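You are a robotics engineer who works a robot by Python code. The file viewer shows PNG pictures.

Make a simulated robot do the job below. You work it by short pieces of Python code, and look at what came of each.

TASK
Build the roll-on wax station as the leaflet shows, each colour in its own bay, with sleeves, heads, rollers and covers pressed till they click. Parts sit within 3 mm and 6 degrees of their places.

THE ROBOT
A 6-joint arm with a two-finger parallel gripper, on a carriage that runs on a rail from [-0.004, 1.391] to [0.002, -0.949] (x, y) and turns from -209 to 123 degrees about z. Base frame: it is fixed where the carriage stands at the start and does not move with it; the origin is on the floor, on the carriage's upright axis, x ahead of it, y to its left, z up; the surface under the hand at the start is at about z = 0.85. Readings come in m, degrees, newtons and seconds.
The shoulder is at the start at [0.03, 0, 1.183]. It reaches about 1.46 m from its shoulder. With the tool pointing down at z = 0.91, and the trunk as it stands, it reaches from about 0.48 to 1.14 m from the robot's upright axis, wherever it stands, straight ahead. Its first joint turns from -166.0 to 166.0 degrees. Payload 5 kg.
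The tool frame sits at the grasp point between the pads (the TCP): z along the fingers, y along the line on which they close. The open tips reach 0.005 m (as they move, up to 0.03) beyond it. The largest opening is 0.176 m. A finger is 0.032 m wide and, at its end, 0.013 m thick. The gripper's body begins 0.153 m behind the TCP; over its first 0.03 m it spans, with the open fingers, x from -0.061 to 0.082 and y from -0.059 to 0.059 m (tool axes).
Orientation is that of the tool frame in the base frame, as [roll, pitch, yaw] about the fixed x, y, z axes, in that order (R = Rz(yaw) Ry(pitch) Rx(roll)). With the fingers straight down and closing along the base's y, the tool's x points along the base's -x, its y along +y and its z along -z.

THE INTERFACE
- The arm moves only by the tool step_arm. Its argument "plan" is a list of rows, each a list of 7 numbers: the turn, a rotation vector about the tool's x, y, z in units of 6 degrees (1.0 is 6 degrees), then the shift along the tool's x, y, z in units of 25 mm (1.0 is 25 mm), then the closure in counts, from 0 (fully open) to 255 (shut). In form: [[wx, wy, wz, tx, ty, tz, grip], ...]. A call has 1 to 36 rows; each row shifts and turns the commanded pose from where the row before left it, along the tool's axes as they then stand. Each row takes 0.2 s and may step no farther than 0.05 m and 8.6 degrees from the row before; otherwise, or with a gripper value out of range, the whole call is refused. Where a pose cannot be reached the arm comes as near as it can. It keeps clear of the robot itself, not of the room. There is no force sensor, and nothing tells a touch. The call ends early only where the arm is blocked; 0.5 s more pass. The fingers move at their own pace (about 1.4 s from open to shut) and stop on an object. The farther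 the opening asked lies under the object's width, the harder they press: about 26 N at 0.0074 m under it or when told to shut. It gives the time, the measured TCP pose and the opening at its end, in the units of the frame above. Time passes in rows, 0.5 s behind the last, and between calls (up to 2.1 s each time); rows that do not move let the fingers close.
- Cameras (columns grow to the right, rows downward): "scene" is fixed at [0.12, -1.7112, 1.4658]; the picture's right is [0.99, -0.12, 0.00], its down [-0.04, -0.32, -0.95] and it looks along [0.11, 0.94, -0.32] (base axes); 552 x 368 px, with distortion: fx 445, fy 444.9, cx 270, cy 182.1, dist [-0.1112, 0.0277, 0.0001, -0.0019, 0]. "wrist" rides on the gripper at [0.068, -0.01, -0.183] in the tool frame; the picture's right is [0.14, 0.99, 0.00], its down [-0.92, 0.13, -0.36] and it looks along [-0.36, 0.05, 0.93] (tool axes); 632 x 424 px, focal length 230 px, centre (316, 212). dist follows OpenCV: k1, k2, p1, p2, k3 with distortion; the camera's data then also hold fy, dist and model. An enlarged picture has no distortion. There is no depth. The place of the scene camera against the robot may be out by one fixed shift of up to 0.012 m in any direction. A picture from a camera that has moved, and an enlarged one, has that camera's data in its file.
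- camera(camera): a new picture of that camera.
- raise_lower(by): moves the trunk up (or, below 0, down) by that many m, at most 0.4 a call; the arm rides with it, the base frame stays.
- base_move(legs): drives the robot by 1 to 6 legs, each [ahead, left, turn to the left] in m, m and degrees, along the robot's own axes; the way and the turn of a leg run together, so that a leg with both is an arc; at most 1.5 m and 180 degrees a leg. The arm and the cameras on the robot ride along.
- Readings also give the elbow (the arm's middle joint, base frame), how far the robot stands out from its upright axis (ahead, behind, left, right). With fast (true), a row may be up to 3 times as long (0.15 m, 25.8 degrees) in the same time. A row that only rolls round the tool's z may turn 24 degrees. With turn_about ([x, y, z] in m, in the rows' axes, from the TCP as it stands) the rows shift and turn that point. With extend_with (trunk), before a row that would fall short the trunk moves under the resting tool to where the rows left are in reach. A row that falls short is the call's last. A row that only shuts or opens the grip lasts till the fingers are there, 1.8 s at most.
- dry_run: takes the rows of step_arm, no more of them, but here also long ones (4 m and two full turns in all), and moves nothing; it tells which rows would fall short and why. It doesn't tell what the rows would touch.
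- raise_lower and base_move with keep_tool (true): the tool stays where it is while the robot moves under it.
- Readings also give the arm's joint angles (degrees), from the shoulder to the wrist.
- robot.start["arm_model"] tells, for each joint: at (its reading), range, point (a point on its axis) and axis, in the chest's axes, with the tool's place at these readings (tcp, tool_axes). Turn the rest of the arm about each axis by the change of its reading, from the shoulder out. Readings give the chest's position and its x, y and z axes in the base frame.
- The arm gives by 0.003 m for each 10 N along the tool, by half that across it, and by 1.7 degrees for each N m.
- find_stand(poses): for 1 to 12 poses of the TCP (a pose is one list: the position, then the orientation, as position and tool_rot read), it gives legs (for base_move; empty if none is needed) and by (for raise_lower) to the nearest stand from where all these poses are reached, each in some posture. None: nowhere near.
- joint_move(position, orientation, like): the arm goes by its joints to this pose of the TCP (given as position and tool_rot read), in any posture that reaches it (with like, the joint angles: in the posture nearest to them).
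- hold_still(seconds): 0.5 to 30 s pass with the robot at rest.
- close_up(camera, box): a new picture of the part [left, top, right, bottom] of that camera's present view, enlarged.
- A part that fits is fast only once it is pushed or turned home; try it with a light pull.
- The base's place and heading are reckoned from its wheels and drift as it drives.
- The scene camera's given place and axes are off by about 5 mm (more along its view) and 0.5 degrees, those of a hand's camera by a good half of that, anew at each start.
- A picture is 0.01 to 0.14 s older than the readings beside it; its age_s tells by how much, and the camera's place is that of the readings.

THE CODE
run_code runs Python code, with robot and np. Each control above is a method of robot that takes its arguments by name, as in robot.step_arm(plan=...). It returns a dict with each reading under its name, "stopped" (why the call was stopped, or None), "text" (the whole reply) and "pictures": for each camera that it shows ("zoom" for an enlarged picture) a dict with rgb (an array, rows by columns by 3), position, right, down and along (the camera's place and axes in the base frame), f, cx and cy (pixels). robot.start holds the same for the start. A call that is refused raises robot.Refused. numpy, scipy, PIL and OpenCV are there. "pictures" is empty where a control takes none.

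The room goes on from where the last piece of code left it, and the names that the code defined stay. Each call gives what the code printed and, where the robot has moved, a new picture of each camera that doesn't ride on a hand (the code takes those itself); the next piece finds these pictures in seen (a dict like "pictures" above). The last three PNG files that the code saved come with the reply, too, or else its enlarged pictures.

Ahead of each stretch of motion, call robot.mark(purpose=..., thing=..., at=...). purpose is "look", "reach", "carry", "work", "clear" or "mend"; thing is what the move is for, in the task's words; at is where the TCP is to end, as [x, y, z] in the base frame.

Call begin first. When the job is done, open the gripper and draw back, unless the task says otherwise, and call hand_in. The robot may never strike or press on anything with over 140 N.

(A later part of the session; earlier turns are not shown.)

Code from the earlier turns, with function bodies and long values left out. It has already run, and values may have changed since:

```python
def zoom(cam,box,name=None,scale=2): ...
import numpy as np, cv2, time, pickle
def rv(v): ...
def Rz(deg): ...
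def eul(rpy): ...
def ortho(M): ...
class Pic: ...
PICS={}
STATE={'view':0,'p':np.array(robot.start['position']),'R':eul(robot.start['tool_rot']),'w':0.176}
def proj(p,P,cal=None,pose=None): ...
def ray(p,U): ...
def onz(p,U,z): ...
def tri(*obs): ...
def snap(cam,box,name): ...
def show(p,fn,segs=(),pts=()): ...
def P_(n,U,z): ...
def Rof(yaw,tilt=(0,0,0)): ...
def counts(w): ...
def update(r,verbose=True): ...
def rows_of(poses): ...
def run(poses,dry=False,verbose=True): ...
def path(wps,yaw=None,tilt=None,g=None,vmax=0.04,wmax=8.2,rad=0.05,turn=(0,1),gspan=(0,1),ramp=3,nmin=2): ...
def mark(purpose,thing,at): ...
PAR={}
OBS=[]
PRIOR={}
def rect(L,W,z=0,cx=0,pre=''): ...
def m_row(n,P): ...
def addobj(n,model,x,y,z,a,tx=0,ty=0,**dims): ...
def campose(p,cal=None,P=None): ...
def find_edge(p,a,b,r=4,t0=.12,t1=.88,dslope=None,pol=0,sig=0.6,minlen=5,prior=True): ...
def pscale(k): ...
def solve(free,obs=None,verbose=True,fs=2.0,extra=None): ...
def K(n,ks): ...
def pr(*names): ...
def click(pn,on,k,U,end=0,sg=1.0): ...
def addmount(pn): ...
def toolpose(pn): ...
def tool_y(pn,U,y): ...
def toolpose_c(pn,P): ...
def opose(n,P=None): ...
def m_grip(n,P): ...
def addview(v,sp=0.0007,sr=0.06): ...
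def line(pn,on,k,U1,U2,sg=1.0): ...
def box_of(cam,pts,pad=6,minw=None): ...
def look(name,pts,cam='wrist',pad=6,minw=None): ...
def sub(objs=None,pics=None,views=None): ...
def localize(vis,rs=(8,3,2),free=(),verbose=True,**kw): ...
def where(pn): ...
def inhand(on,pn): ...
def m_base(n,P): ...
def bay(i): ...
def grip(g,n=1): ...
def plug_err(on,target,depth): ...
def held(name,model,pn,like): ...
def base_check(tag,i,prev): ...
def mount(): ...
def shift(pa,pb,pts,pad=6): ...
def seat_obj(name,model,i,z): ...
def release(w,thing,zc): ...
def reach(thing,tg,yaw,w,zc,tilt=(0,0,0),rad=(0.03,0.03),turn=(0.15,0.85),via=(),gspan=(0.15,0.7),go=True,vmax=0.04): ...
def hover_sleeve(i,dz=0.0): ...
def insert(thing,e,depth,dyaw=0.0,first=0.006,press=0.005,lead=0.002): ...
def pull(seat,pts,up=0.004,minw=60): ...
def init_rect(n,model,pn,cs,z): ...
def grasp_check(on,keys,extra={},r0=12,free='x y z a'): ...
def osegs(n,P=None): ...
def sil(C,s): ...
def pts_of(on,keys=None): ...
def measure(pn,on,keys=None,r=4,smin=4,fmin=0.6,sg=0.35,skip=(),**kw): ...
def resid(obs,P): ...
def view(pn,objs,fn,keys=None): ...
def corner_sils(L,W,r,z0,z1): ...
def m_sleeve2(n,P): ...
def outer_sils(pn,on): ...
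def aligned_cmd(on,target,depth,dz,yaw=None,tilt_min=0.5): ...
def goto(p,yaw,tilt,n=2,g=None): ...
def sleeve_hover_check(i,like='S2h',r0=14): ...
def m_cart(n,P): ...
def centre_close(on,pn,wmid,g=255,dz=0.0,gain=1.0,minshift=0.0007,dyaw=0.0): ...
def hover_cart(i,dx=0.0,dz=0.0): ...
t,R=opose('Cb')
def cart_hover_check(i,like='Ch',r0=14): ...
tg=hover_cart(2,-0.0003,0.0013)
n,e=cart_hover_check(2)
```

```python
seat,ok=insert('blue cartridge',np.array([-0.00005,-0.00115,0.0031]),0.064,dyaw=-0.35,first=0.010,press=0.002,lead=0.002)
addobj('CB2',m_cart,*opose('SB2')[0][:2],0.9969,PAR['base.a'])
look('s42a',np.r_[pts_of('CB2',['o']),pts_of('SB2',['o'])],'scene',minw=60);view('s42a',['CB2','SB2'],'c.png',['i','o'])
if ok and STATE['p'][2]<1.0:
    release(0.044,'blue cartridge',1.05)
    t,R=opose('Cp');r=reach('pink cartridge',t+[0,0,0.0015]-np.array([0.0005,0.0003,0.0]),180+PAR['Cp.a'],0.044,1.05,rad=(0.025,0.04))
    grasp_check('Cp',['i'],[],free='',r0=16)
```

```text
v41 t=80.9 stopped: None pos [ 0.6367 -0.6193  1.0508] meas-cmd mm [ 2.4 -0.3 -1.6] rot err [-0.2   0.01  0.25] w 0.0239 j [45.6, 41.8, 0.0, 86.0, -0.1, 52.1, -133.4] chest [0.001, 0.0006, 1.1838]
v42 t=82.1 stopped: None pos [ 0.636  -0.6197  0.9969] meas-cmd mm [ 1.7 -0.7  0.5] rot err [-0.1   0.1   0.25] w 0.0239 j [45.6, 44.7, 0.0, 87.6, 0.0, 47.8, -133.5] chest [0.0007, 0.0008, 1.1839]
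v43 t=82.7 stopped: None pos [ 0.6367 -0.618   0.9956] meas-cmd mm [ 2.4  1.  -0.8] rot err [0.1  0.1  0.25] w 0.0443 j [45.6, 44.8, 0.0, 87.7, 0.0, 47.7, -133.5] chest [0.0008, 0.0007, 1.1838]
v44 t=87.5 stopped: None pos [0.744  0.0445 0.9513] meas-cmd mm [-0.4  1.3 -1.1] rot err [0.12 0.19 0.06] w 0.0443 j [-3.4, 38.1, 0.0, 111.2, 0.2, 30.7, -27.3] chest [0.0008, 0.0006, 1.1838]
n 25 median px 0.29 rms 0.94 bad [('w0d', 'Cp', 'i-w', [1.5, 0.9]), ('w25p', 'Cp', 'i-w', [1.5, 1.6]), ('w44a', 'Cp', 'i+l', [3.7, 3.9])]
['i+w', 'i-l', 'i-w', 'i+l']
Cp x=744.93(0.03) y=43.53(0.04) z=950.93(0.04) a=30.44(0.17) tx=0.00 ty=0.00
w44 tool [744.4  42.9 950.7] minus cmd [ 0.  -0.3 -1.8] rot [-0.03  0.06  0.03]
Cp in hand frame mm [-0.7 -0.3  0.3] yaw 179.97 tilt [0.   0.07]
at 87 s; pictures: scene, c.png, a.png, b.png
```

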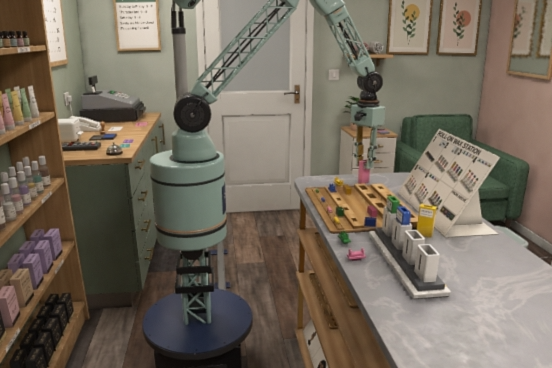

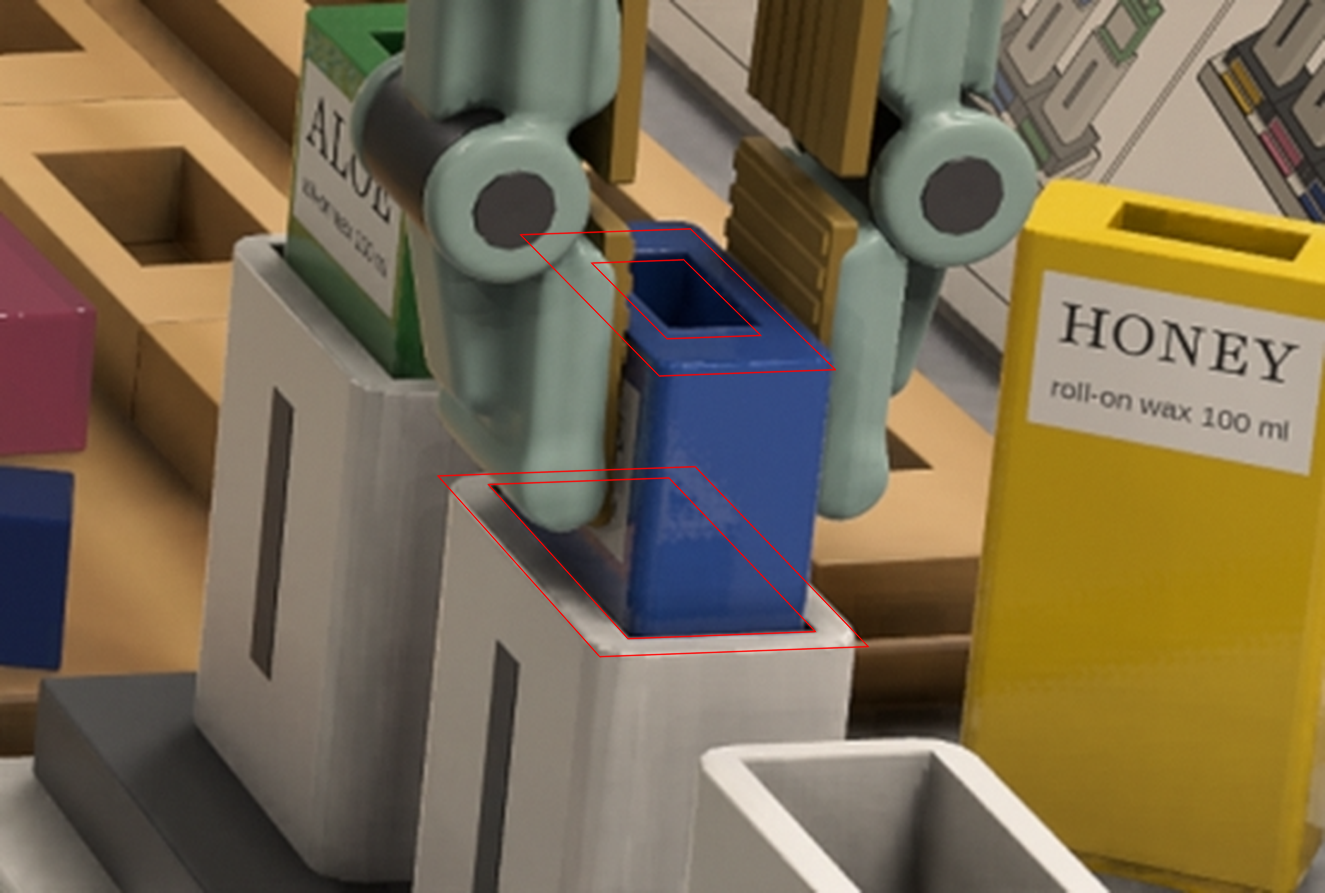

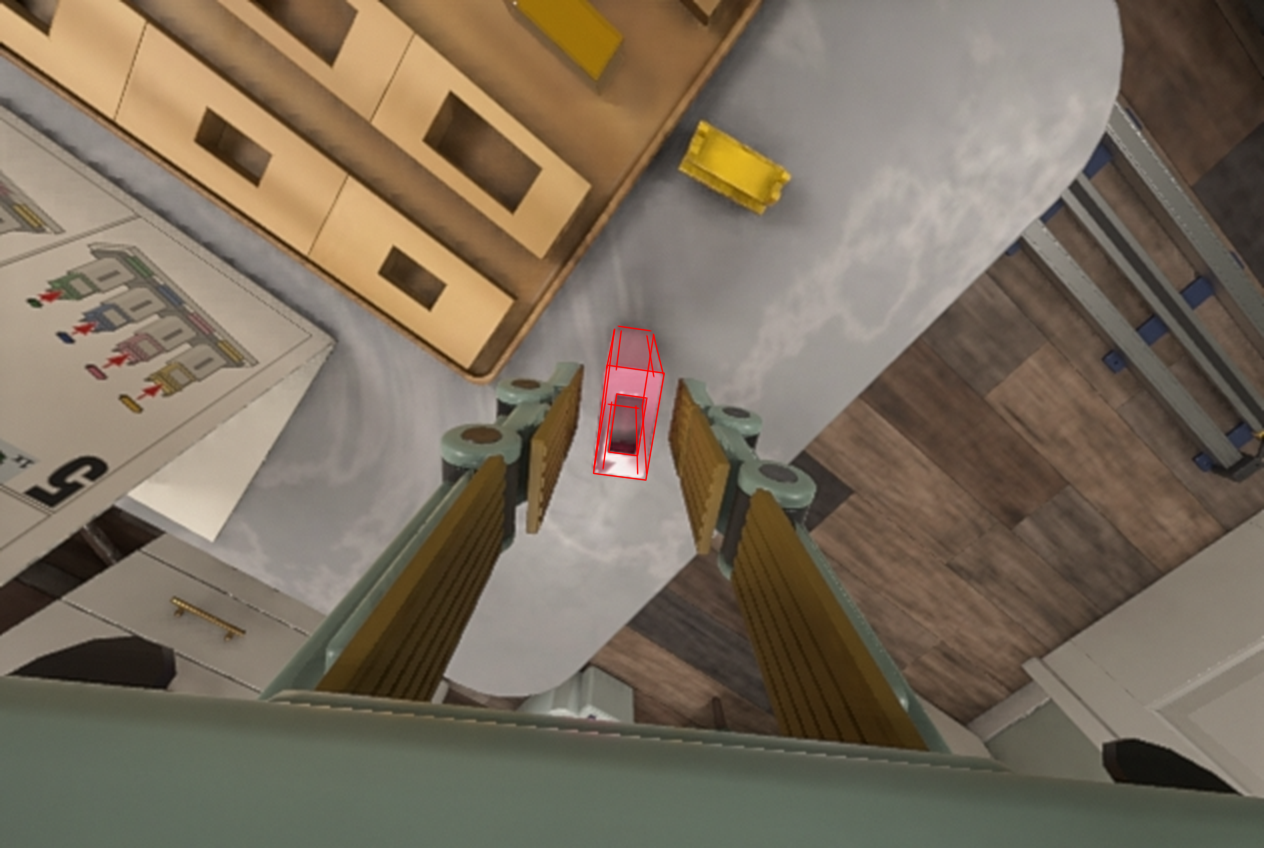

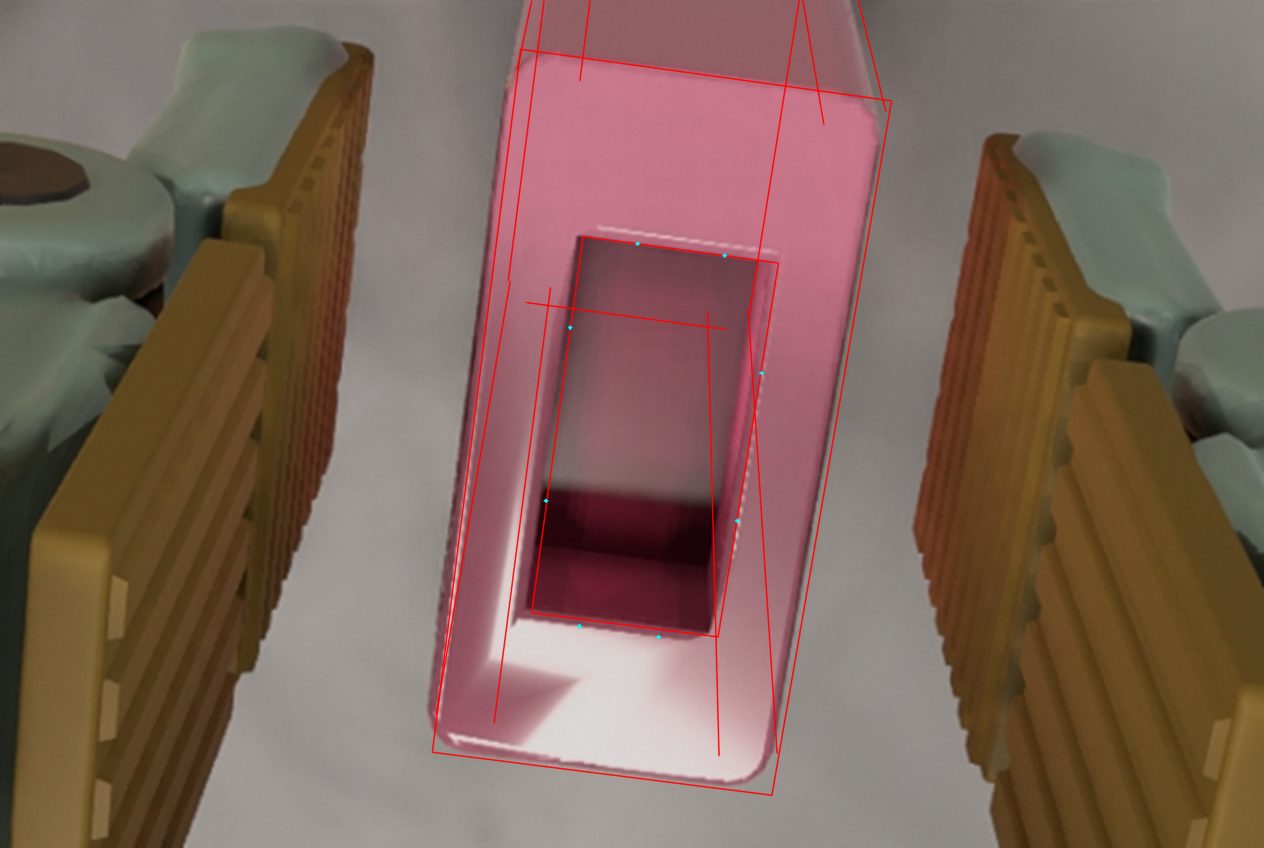

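```python
OBS[:]=[o for o in OBS if o['p']!='w44a']
snap('wrist',[315,45,420,115],'w44y');snap('wrist',[235,0,340,70],'w44c');snap('wrist',[180,40,300,160],'w44h')
look('sC2',np.r_[pts_of('CB2',['o']),pts_of('SB2',['o'])],'scene',minw=60);print('blue cartridge settled by',shift('s42a','sC2',pts_of('CB2',['i-l','o-l'])))
r=run(grip(255))
tg=hover_cart(1,-0.0005,0.0008);r=reach('pink cartridge',tg,267.9,None,1.118,rad=(0.07,0.022),turn=(0.15,0.8))
n,e=cart_hover_check(1)
```

```text
blue cartridge settled by (array([-0.36, -1.01]), 0.77)
v45 t=88.2 stopped: None pos [0.744  0.0445 0.9513] meas-cmd mm [-0.4  1.3 -1.1] rot err [0.17 0.1  0.06] w 0.0238 j [-3.4, 38.1, 0.0, 111.2, 0.2, 30.6, -27.3] chest [0.0009, 0.0006, 1.1838]
v46 t=93.9 stopped: None pos [ 0.6334 -0.7082  1.064 ] meas-cmd mm [ 2.  0. -1.] rot err [-0.21 -0.29  0.1 ] w 0.0238 j [49.6, 46.4, 0.0, 74.3, 0.0, 59.1, -137.6] chest [0.0008, 0.0008, 1.1838]
n 5 median px 0.2 rms 0.72 bad [('w46b', 'SB0', 'i+l', [1.5, 1.6])]
v46 0=0.20(0.96) 1=-0.25(0.96) 2=0.08(0.98) 3=0.40(0.28) 4=0.02(0.28) 5=1.57(0.22)
['e1+w', 'e1-w'] ['o+w', 'o-w']
['i+w', 'i-l', 'i-w', 'i+l', 'b+l', 's++r', 's+-l']
Ch46 x=-0.98(0.12) y=-0.05(0.04) z=-1.22(0.32) a=0.00(0.20) tx=0.25(0.08) ty=-0.03(0.05)
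lower end minus target mm [0.52 0.29 3.85] yaw 87.87 tilt [-0.21 -0.43]
['s++r', 's--l'] ['i+w', 'i-l']
n 28 median px 0.14 rms 0.47 bad [('w46b', 'SB0', 'i+l', [1.6, 1.6]), ('w46a', 'Ch46', 'i-w', [0.1, 1.6])]
Ch46 x=-1.14(0.12) y=-0.07(0.04) z=-1.62(0.31) a=0.19(0.14) tx=0.12(0.06) ty=-0.07(0.05)
SB1 x=632.99(0.03) y=-708.45(0.03) z=960.11(0.04) a=88.12(0.11) tx=0.00 ty=0.00
w46 tool [ 632.5 -708.7 1065.2] minus cmd [ 1.1 -0.5  0.2] rot [-0.18 -0.17  0.1 ]
lower end minus target mm [0.02 0.43 3.47] yaw 88.19 tilt [-0.26 -0.29]
at 94 s; pictures: scene, a.png, b.png, c.png
```

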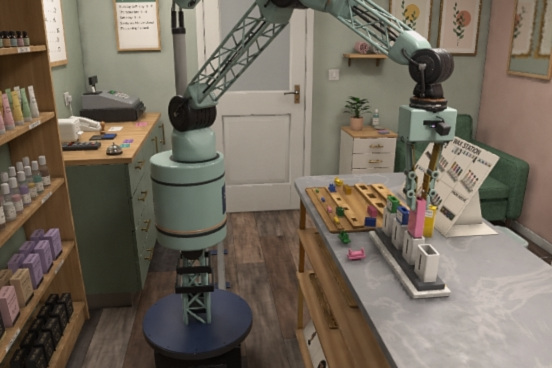

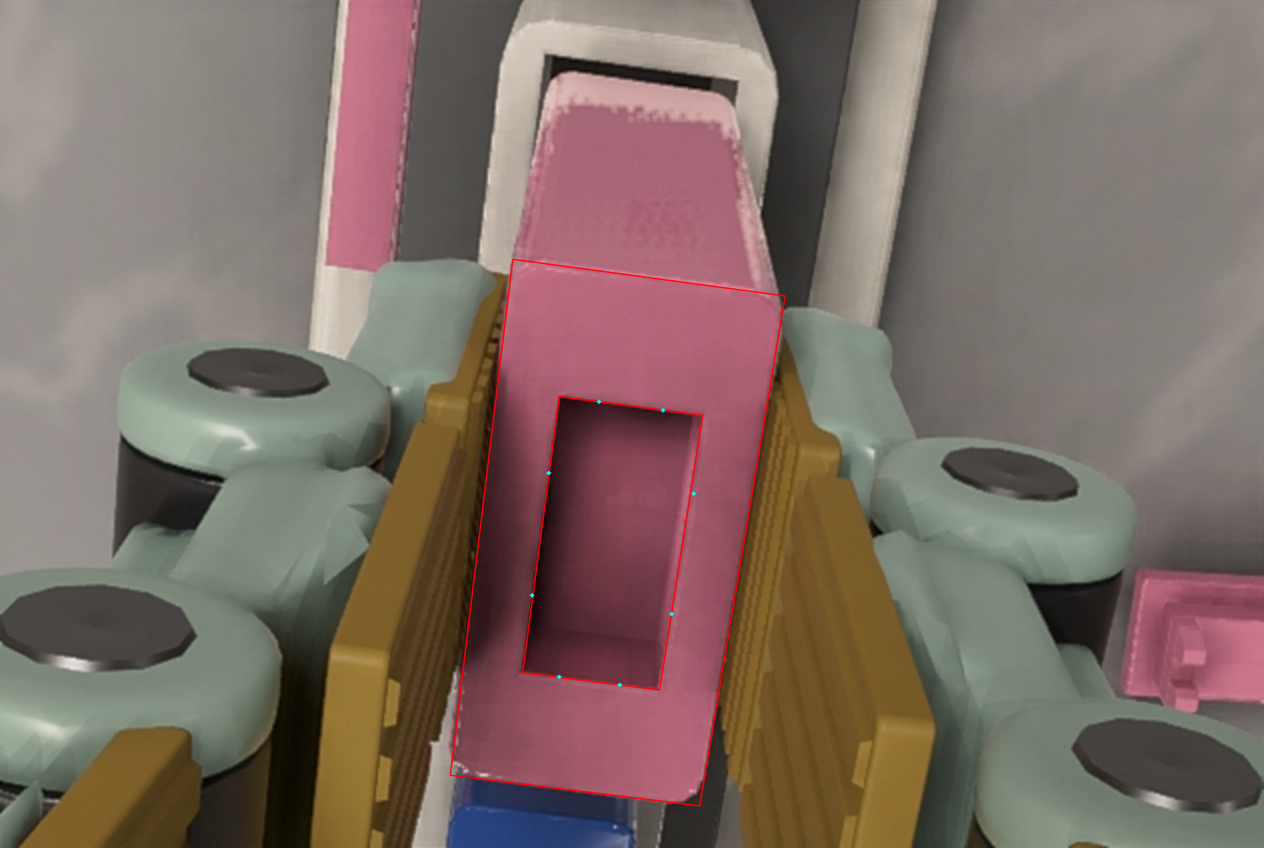

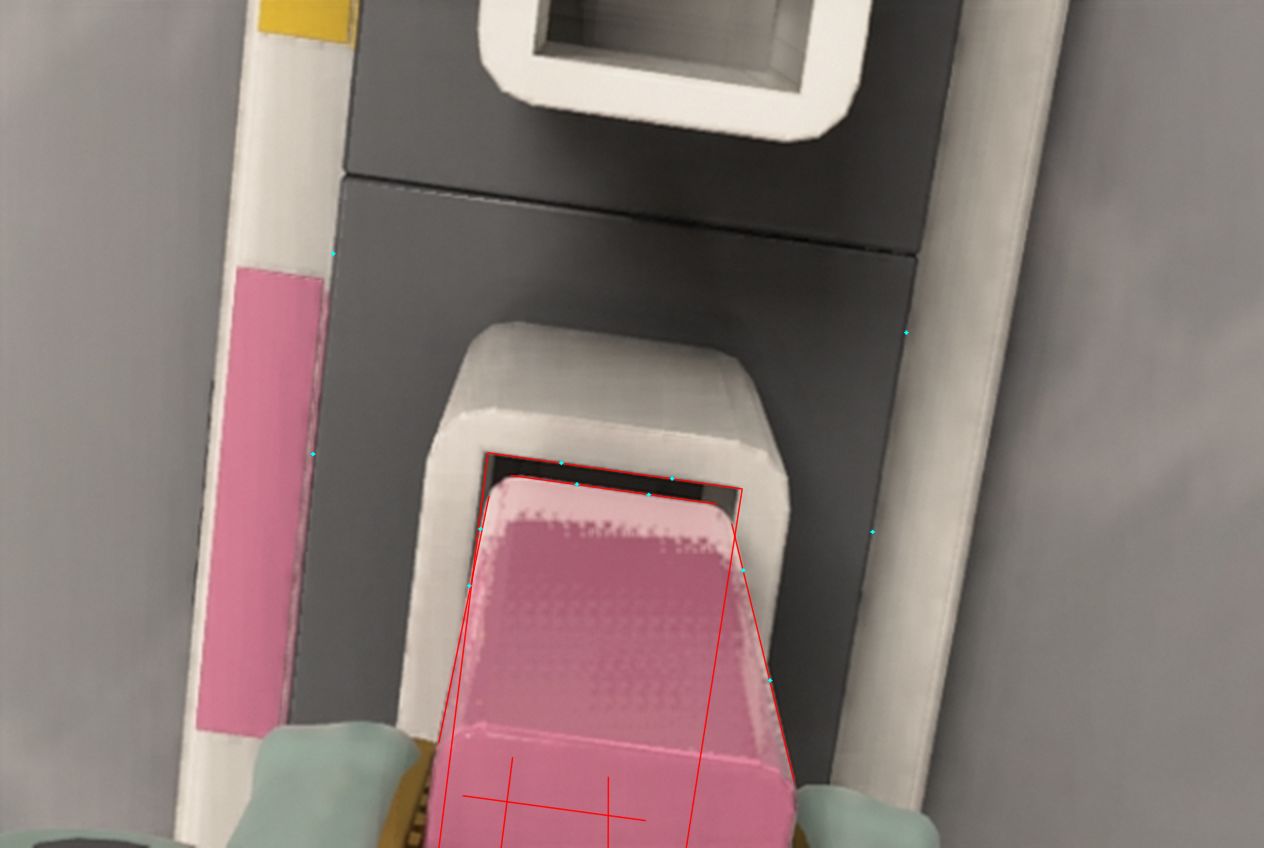

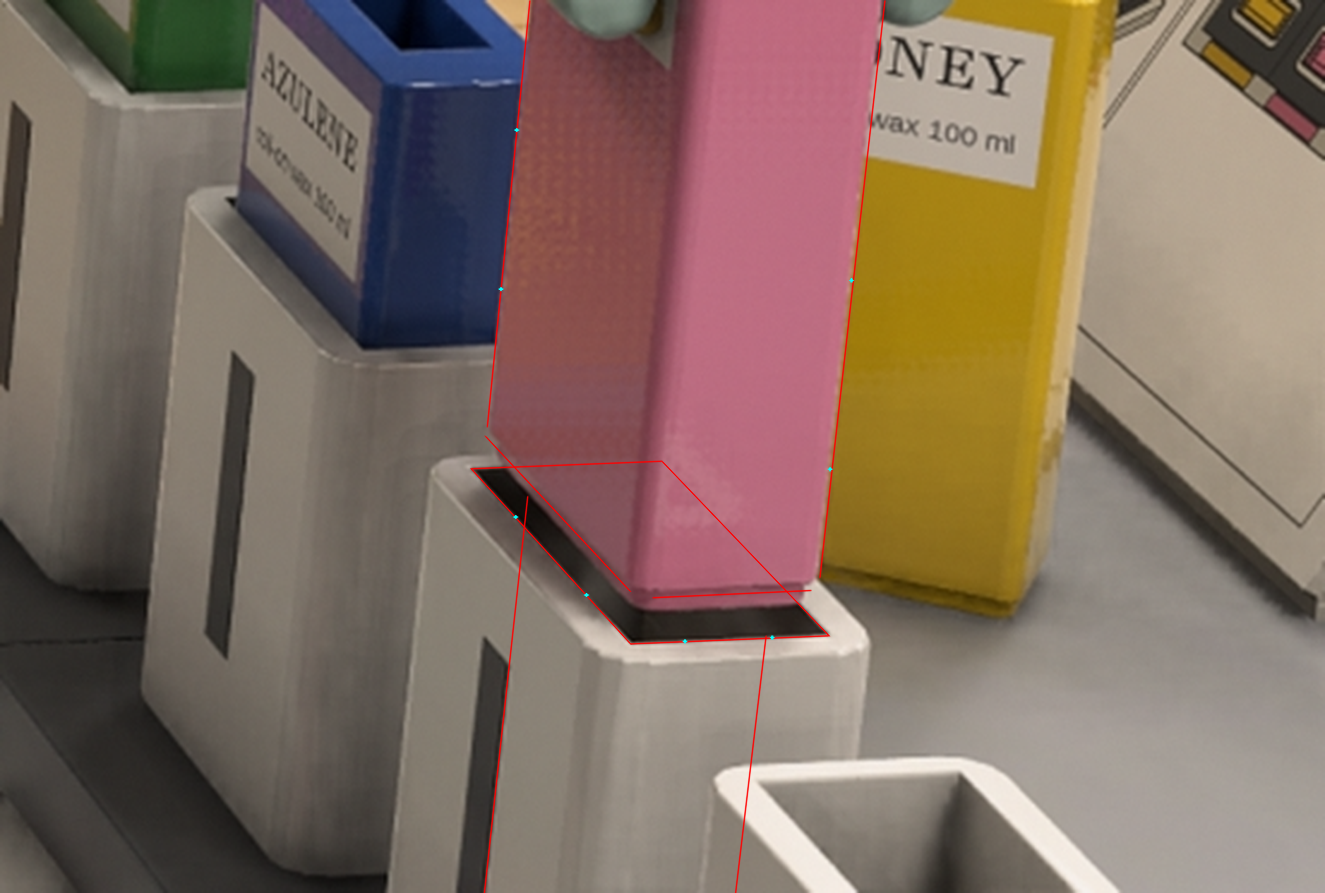

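```python
snap('wrist',[395,205,485,265],'w46p')
seat,ok=insert('pink cartridge',np.array([0.0001,0.0003,0.0035]),0.064,dyaw=0.0,first=0.010,press=0.0028,lead=0.002)
addobj('CB1',m_cart,*opose('SB1')[0][:2],0.9969,PAR['base.a'])
look('s48a',np.r_[pts_of('CB1',['o']),pts_of('SB1',['o'])],'scene',minw=60);view('s48a',['CB1','SB1'],'c.png',['i','o'])
if ok and STATE['p'][2]<1.0:
    release(0.044,'pink cartridge',1.05)
    t,R=opose('Cy');r=reach('yellow cartridge',t+[0,0,0.0015]-np.array([0.0014,-0.0003,-0.0005]),PAR['Cy.a'],0.044,1.055,rad=(0.025,0.04),turn=(0.1,0.82))
    grasp_check('Cy',['i'],[],free='',r0=16)
```

```text
v47 t=95.4 stopped: None pos [ 0.633  -0.7091  1.0503] meas-cmd mm [ 1.7 -0.6 -1.2] rot err [-0.  -0.1  0. ] w 0.0238 j [49.6, 47.0, 0.0, 74.7, 0.1, 58.2, -137.6] chest [0.001, 0.0004, 1.1838]
v48 t=96.6 stopped: None pos [ 0.6341 -0.7085  0.9989] meas-cmd mm [2.8 0.  4.2] rot err [-0.  -0.1  0. ] w 0.0238 j [49.6, 49.5, 0.0, 76.5, 0.1, 53.9, -137.6] chest [0.0004, 0.0011, 1.184]
v49 t=97.3 stopped: None pos [ 0.6339 -0.7084  0.9931] meas-cmd mm [ 2.6  0.1 -1.6] rot err [-0.11 -0.2   0.  ] w 0.0444 j [49.6, 49.6, 0.0, 76.8, 0.1, 53.4, -137.6] chest [0.0009, 0.0006, 1.1838]
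v50 t=102.0 stopped: None pos [ 0.7743 -0.4966  0.9535] meas-cmd mm [1.1 0.2 0.4] rot err [-0.14 -0.02  0.17] w 0.0444 j [33.7, 49.1, 0.0, 84.1, -0.1, 46.8, 4.5] chest [0.001, 0.0007, 1.1838]
n 20 median px 0.16 rms 0.33 bad []
['i+w', 'i-l', 'i+l']
Cy x=774.57(0.02) y=-497.09(0.03) z=951.12(0.07) a=141.93(0.17) tx=0.00 ty=0.00
w50 tool [ 774.2 -496.3  953.4] minus cmd [1.1 0.5 0.3] rot [-0.14  0.03  0.04]
Cy in hand frame mm [-0.7  0.4 -2.3] yaw -0.04 tilt [-0.13 -0.07]
at 102 s; pictures: scene, c.png, a.png, b.png
```

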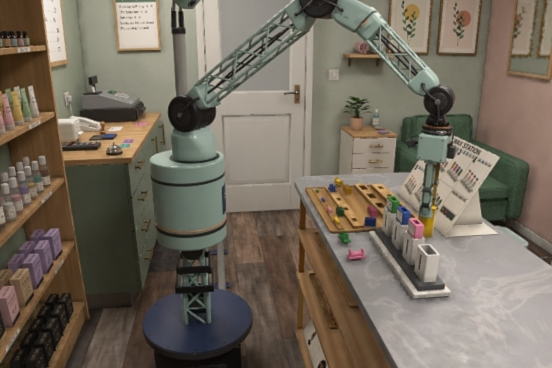

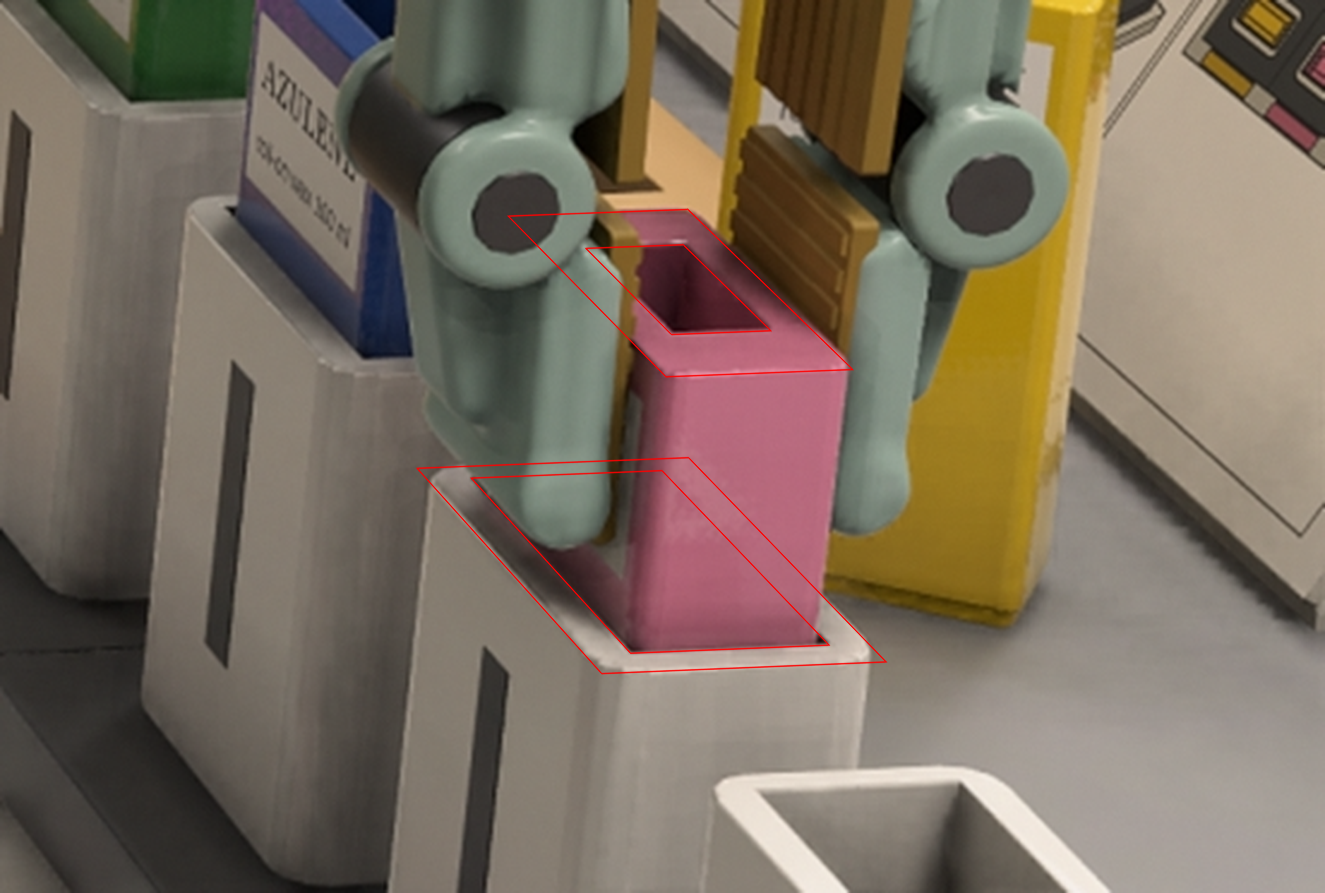

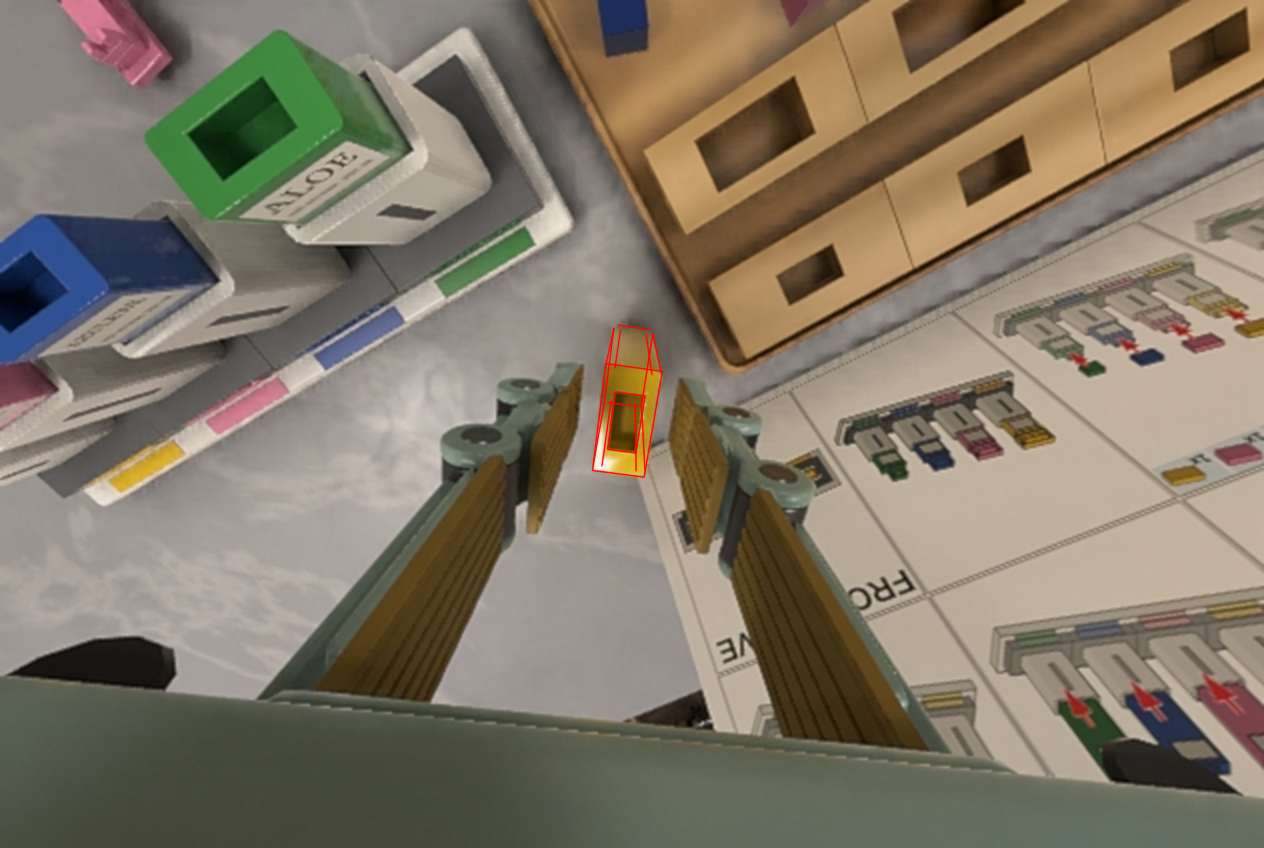

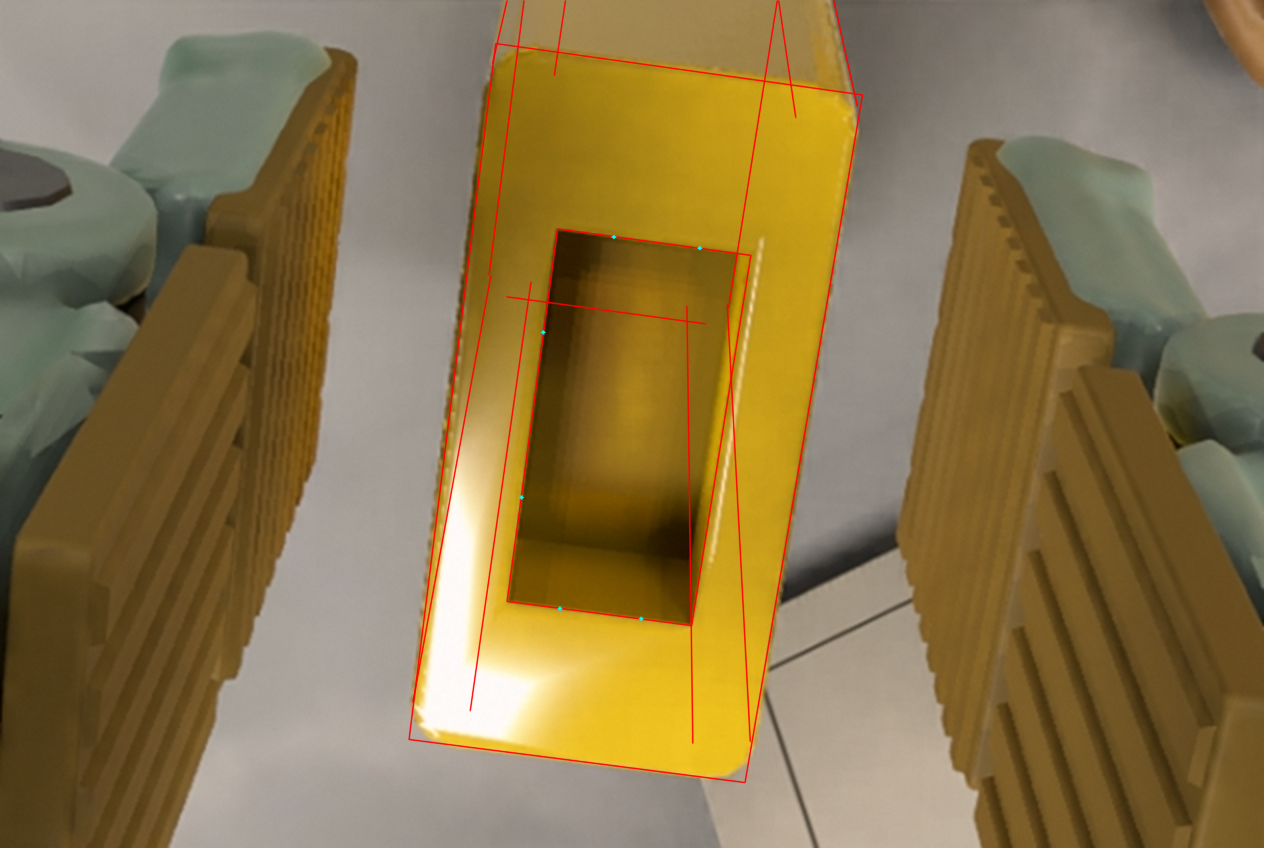

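```python
snap('wrist',[65,10,215,125],'w50g');snap('wrist',[0,100,120,185],'w50b');snap('wrist',[335,30,440,160],'w50h');snap('wrist',[470,0,632,110],'w50i');snap('wrist',[15,0,120,70],'w50p')
r=run(grip(255))
tg=hover_cart(0,-0.0007,0.0020);r=reach('yellow cartridge',tg,268.0,None,1.118,rad=(0.06,0.022),turn=(0.15,0.85))
n,e=cart_hover_check(0)
```

```text
v51 t=102.7 stopped: None pos [ 0.7743 -0.4966  0.9534] meas-cmd mm [1.1 0.2 0.3] rot err [-0.14 -0.02  0.17] w 0.0241 j [33.7, 49.0, 0.0, 84.2, -0.1, 46.7, 4.4] chest [0.0009, 0.0006, 1.1838]
v52 t=107.5 stopped: None pos [ 0.6308 -0.7961  1.0648] meas-cmd mm [ 1.8  0.5 -1.4] rot err [-0.19  0.21 -0.  ] w 0.0241 j [52.9, 53.1, 0.0, 59.5, -0.4, 67.3, -140.7] chest [0.001, 0.0005, 1.1838]
n 2 median px 1.59 rms 2.11 bad [('w52c', 'base', 'end-', [3.0, 3.0])]
v52 0=1.06(0.95) 1=-0.05(1.05) 2=0.02(1.04) 3=0.01(0.70) 4=0.32(0.30) 5=-0.39(0.69)
['e0+w', 'e0-w'] ['o+w', 'o-w']
['i+w', 'i-l', 'i-w', 'i+l', 's++r']
Ch52 x=-4.42(0.34) y=-0.18(0.05) z=-11.61(0.93) a=-0.30(0.28) tx=0.50(0.11) ty=4.39(0.95)
lower end minus target mm [ 1.25 10.22 -6.98] yaw 87.61 tilt [ 4.14 -0.57]
[] ['i+w', 'i-l']
n 16 median px 0.31 rms 0.6 bad [('w52c', 'Ch52', 's++r', [1.4, -0.2]), ('w46b', 'SB0', 'i-l', [1.9, 1.8])]
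Ch52 x=-4.42(0.34) y=-0.18(0.05) z=-11.61(0.93) a=-0.30(0.28) tx=0.50(0.11) ty=4.39(0.95)
SB0 x=630.54(0.04) y=-796.25(0.04) z=960.00(0.06) a=88.23(0.15) tx=0.00 ty=0.00
w52 tool [ 630.6 -797.4 1062.6] minus cmd [ 1.6 -0.9 -3.6] rot [-0.16  0.1  -0.11]
lower end minus target mm [ 1.05 10.55 -8.7 ] yaw 87.60 tilt [ 4.2  -0.57]
at 107 s; pictures: scene, a.png, b.png, c.png
```

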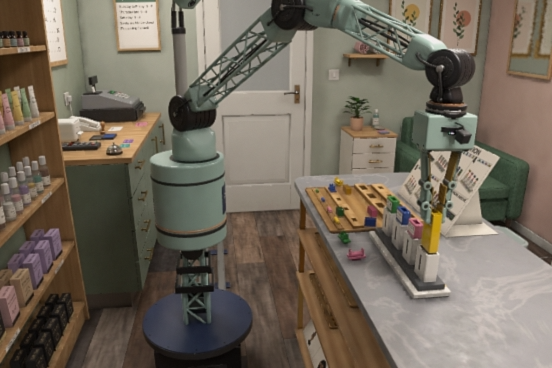

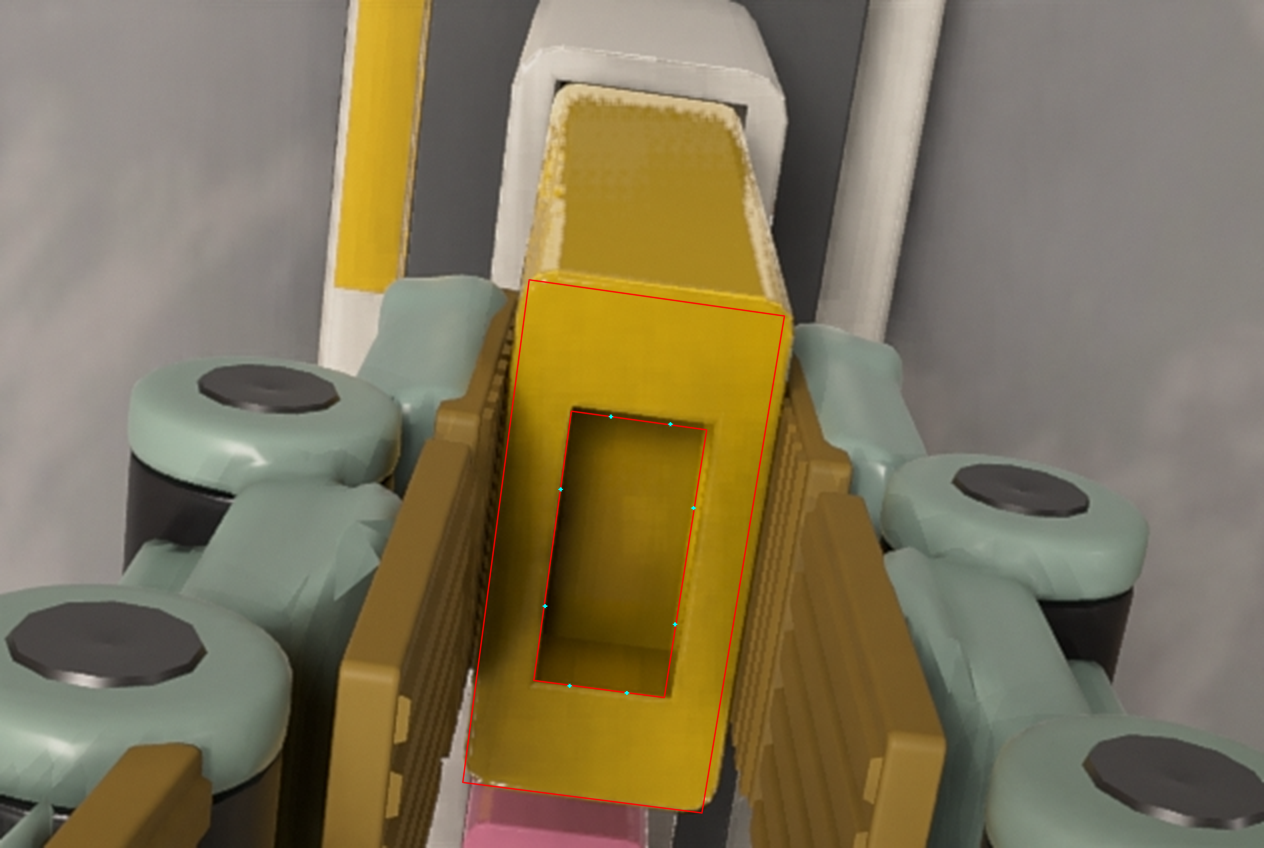

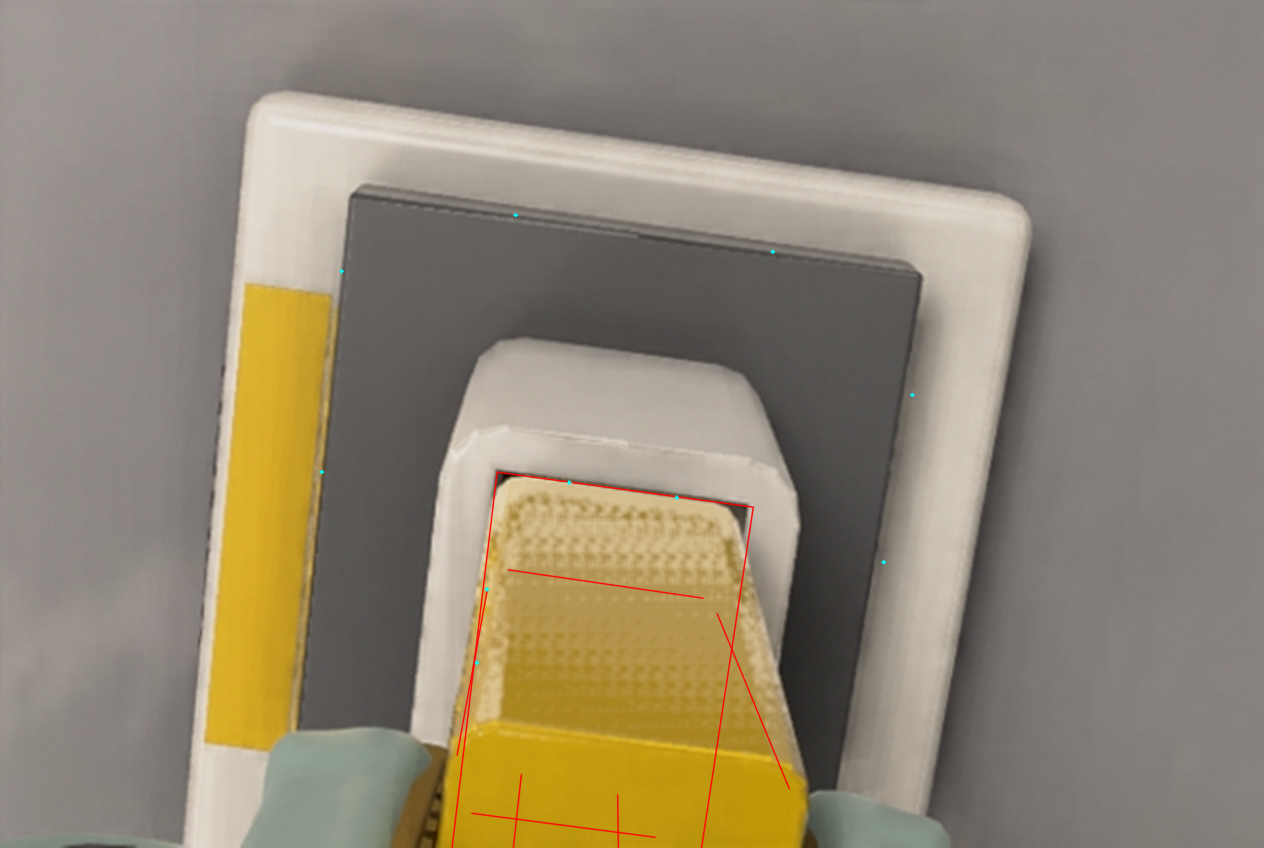

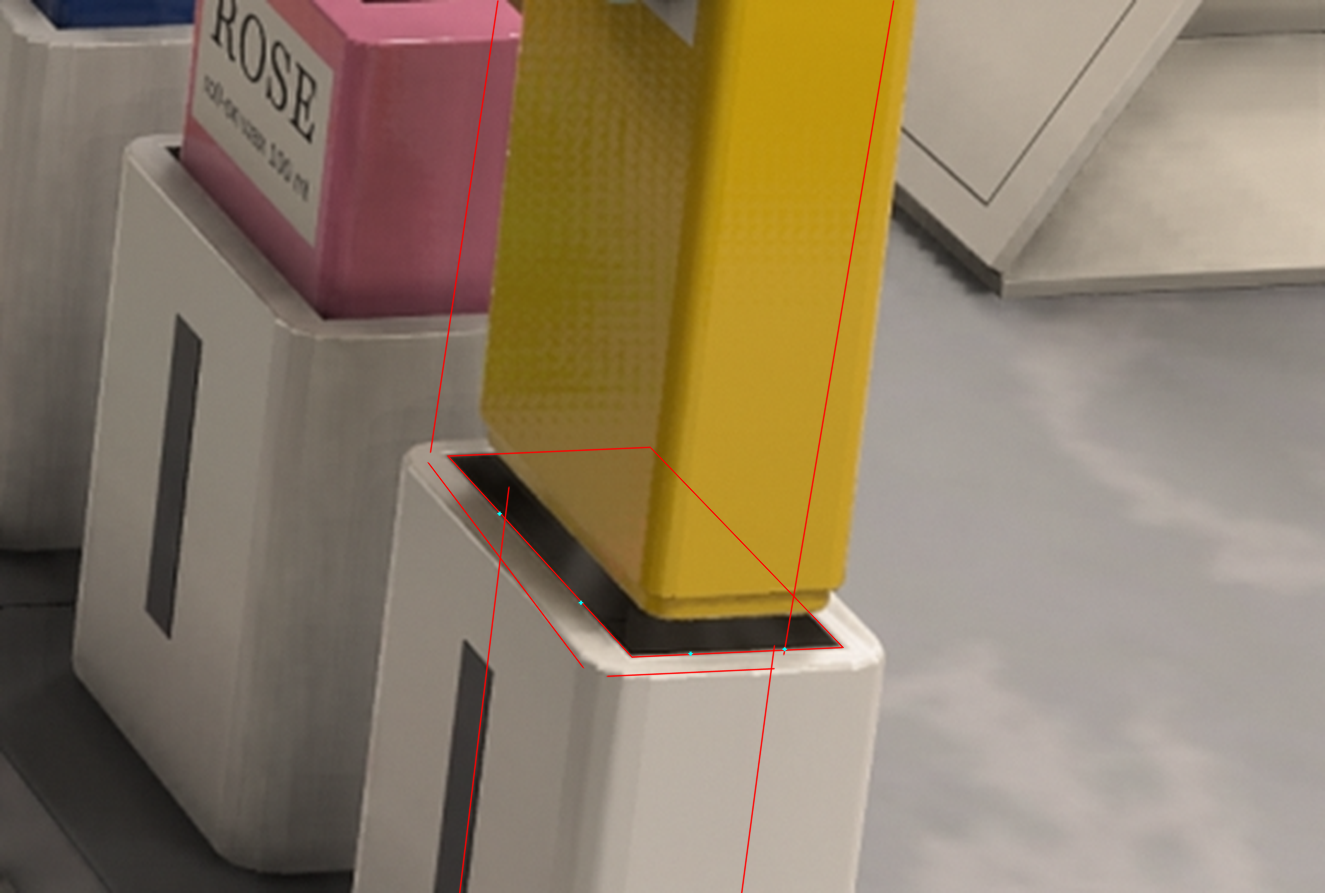

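```python
OBS[:]=[o for o in OBS if not(PICS[o['p']].view==52 or o['p']=='s52a' and o['o']==n)]
for k,v in dict(x=-0.0007,y=0,z=-0.0023,a=0,tx=0,ty=0).items():PAR[n+'.'+k]=v
PRIOR[n+'.z']=(-0.0023,0.0004)
for k in range(6):PAR['v52.%d'%k]=0
line('w52c','SB0','i-l',(505,472),(748,506),0.5);line('w52c','base','end-',(380,198),(900,271),1);line('w52c','base','e0+w',(919,300),(850,720),0.7);line('w52c','base','e0-w',(349,220),(335,330),0.7)
line('w52c','SB0','i+w',(752,510),(750,524),1);line('w52c','SB0','i-w',(496,475),(495,486),1)
solve(addview(52),sub(views=[52]));pr('v52')
measure('w52a',n,['i+w','i-l','i-w'],r=3);line('w52a',n,'i+l',(580,408),(700,424),0.7);line('w52c',n,'b+l',(530,478),(712,503),0.6)
solve(K(n,'x y z a ty'),sub([n]))
print(measure('w52c',n,outer_sils('w52c',n),r=3,t0=.3,t1=.95),measure('s52a',n,outer_sils('s52a',n),r=4,t0=.4,t1=.95))
rr=solve(addview(52)+K(n,'x y z a tx ty'),sub(views=[52])+sub(pics=['s52a']));pr(n,'v52');where('w52');e=plug_err(n,opose('SB0')[0],0.1)
view('w52c',['SB0',n,'base'],'b.png',['i','b+l','e']+outer_sils('w52c',n));view('s52a',['SB0',n],'c.png',['i','b+l','b-w']+outer_sils('s52a',n))
```

```text
n 6 median px 0.73 rms 1.01 bad []
v52 0=0.88(0.90) 1=0.94(0.86) 2=0.22(1.00) 3=-0.10(0.29) 4=0.72(0.29) 5=0.27(0.58)
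n 5 median px 0.25 rms 0.48 bad []
['s++r', 's+-l'] ['s++r', 's--l']
n 17 median px 0.36 rms 0.94 bad [('w52c', 'Ch52', 's++r', [2.0, 2.7])]
Ch52 x=-0.88(0.13) y=-0.27(0.04) z=-2.71(0.29) a=-0.79(0.14) tx=0.73(0.06) ty=0.01(0.08)
v52 0=0.92(0.88) 1=1.02(0.79) 2=-0.12(0.98) 3=-0.09(0.26) 4=0.71(0.28) 5=0.25(0.55)
w52 tool [ 630.6 -797.6 1065.1] minus cmd [ 1.6 -1.  -1.1] rot [-0.23  0.15 -0.12]
lower end minus target mm [ 0.81 -0.9   2.4 ] yaw 87.09 tilt [-0.25 -0.57]
at 107 s; pictures: b.png, c.png
```

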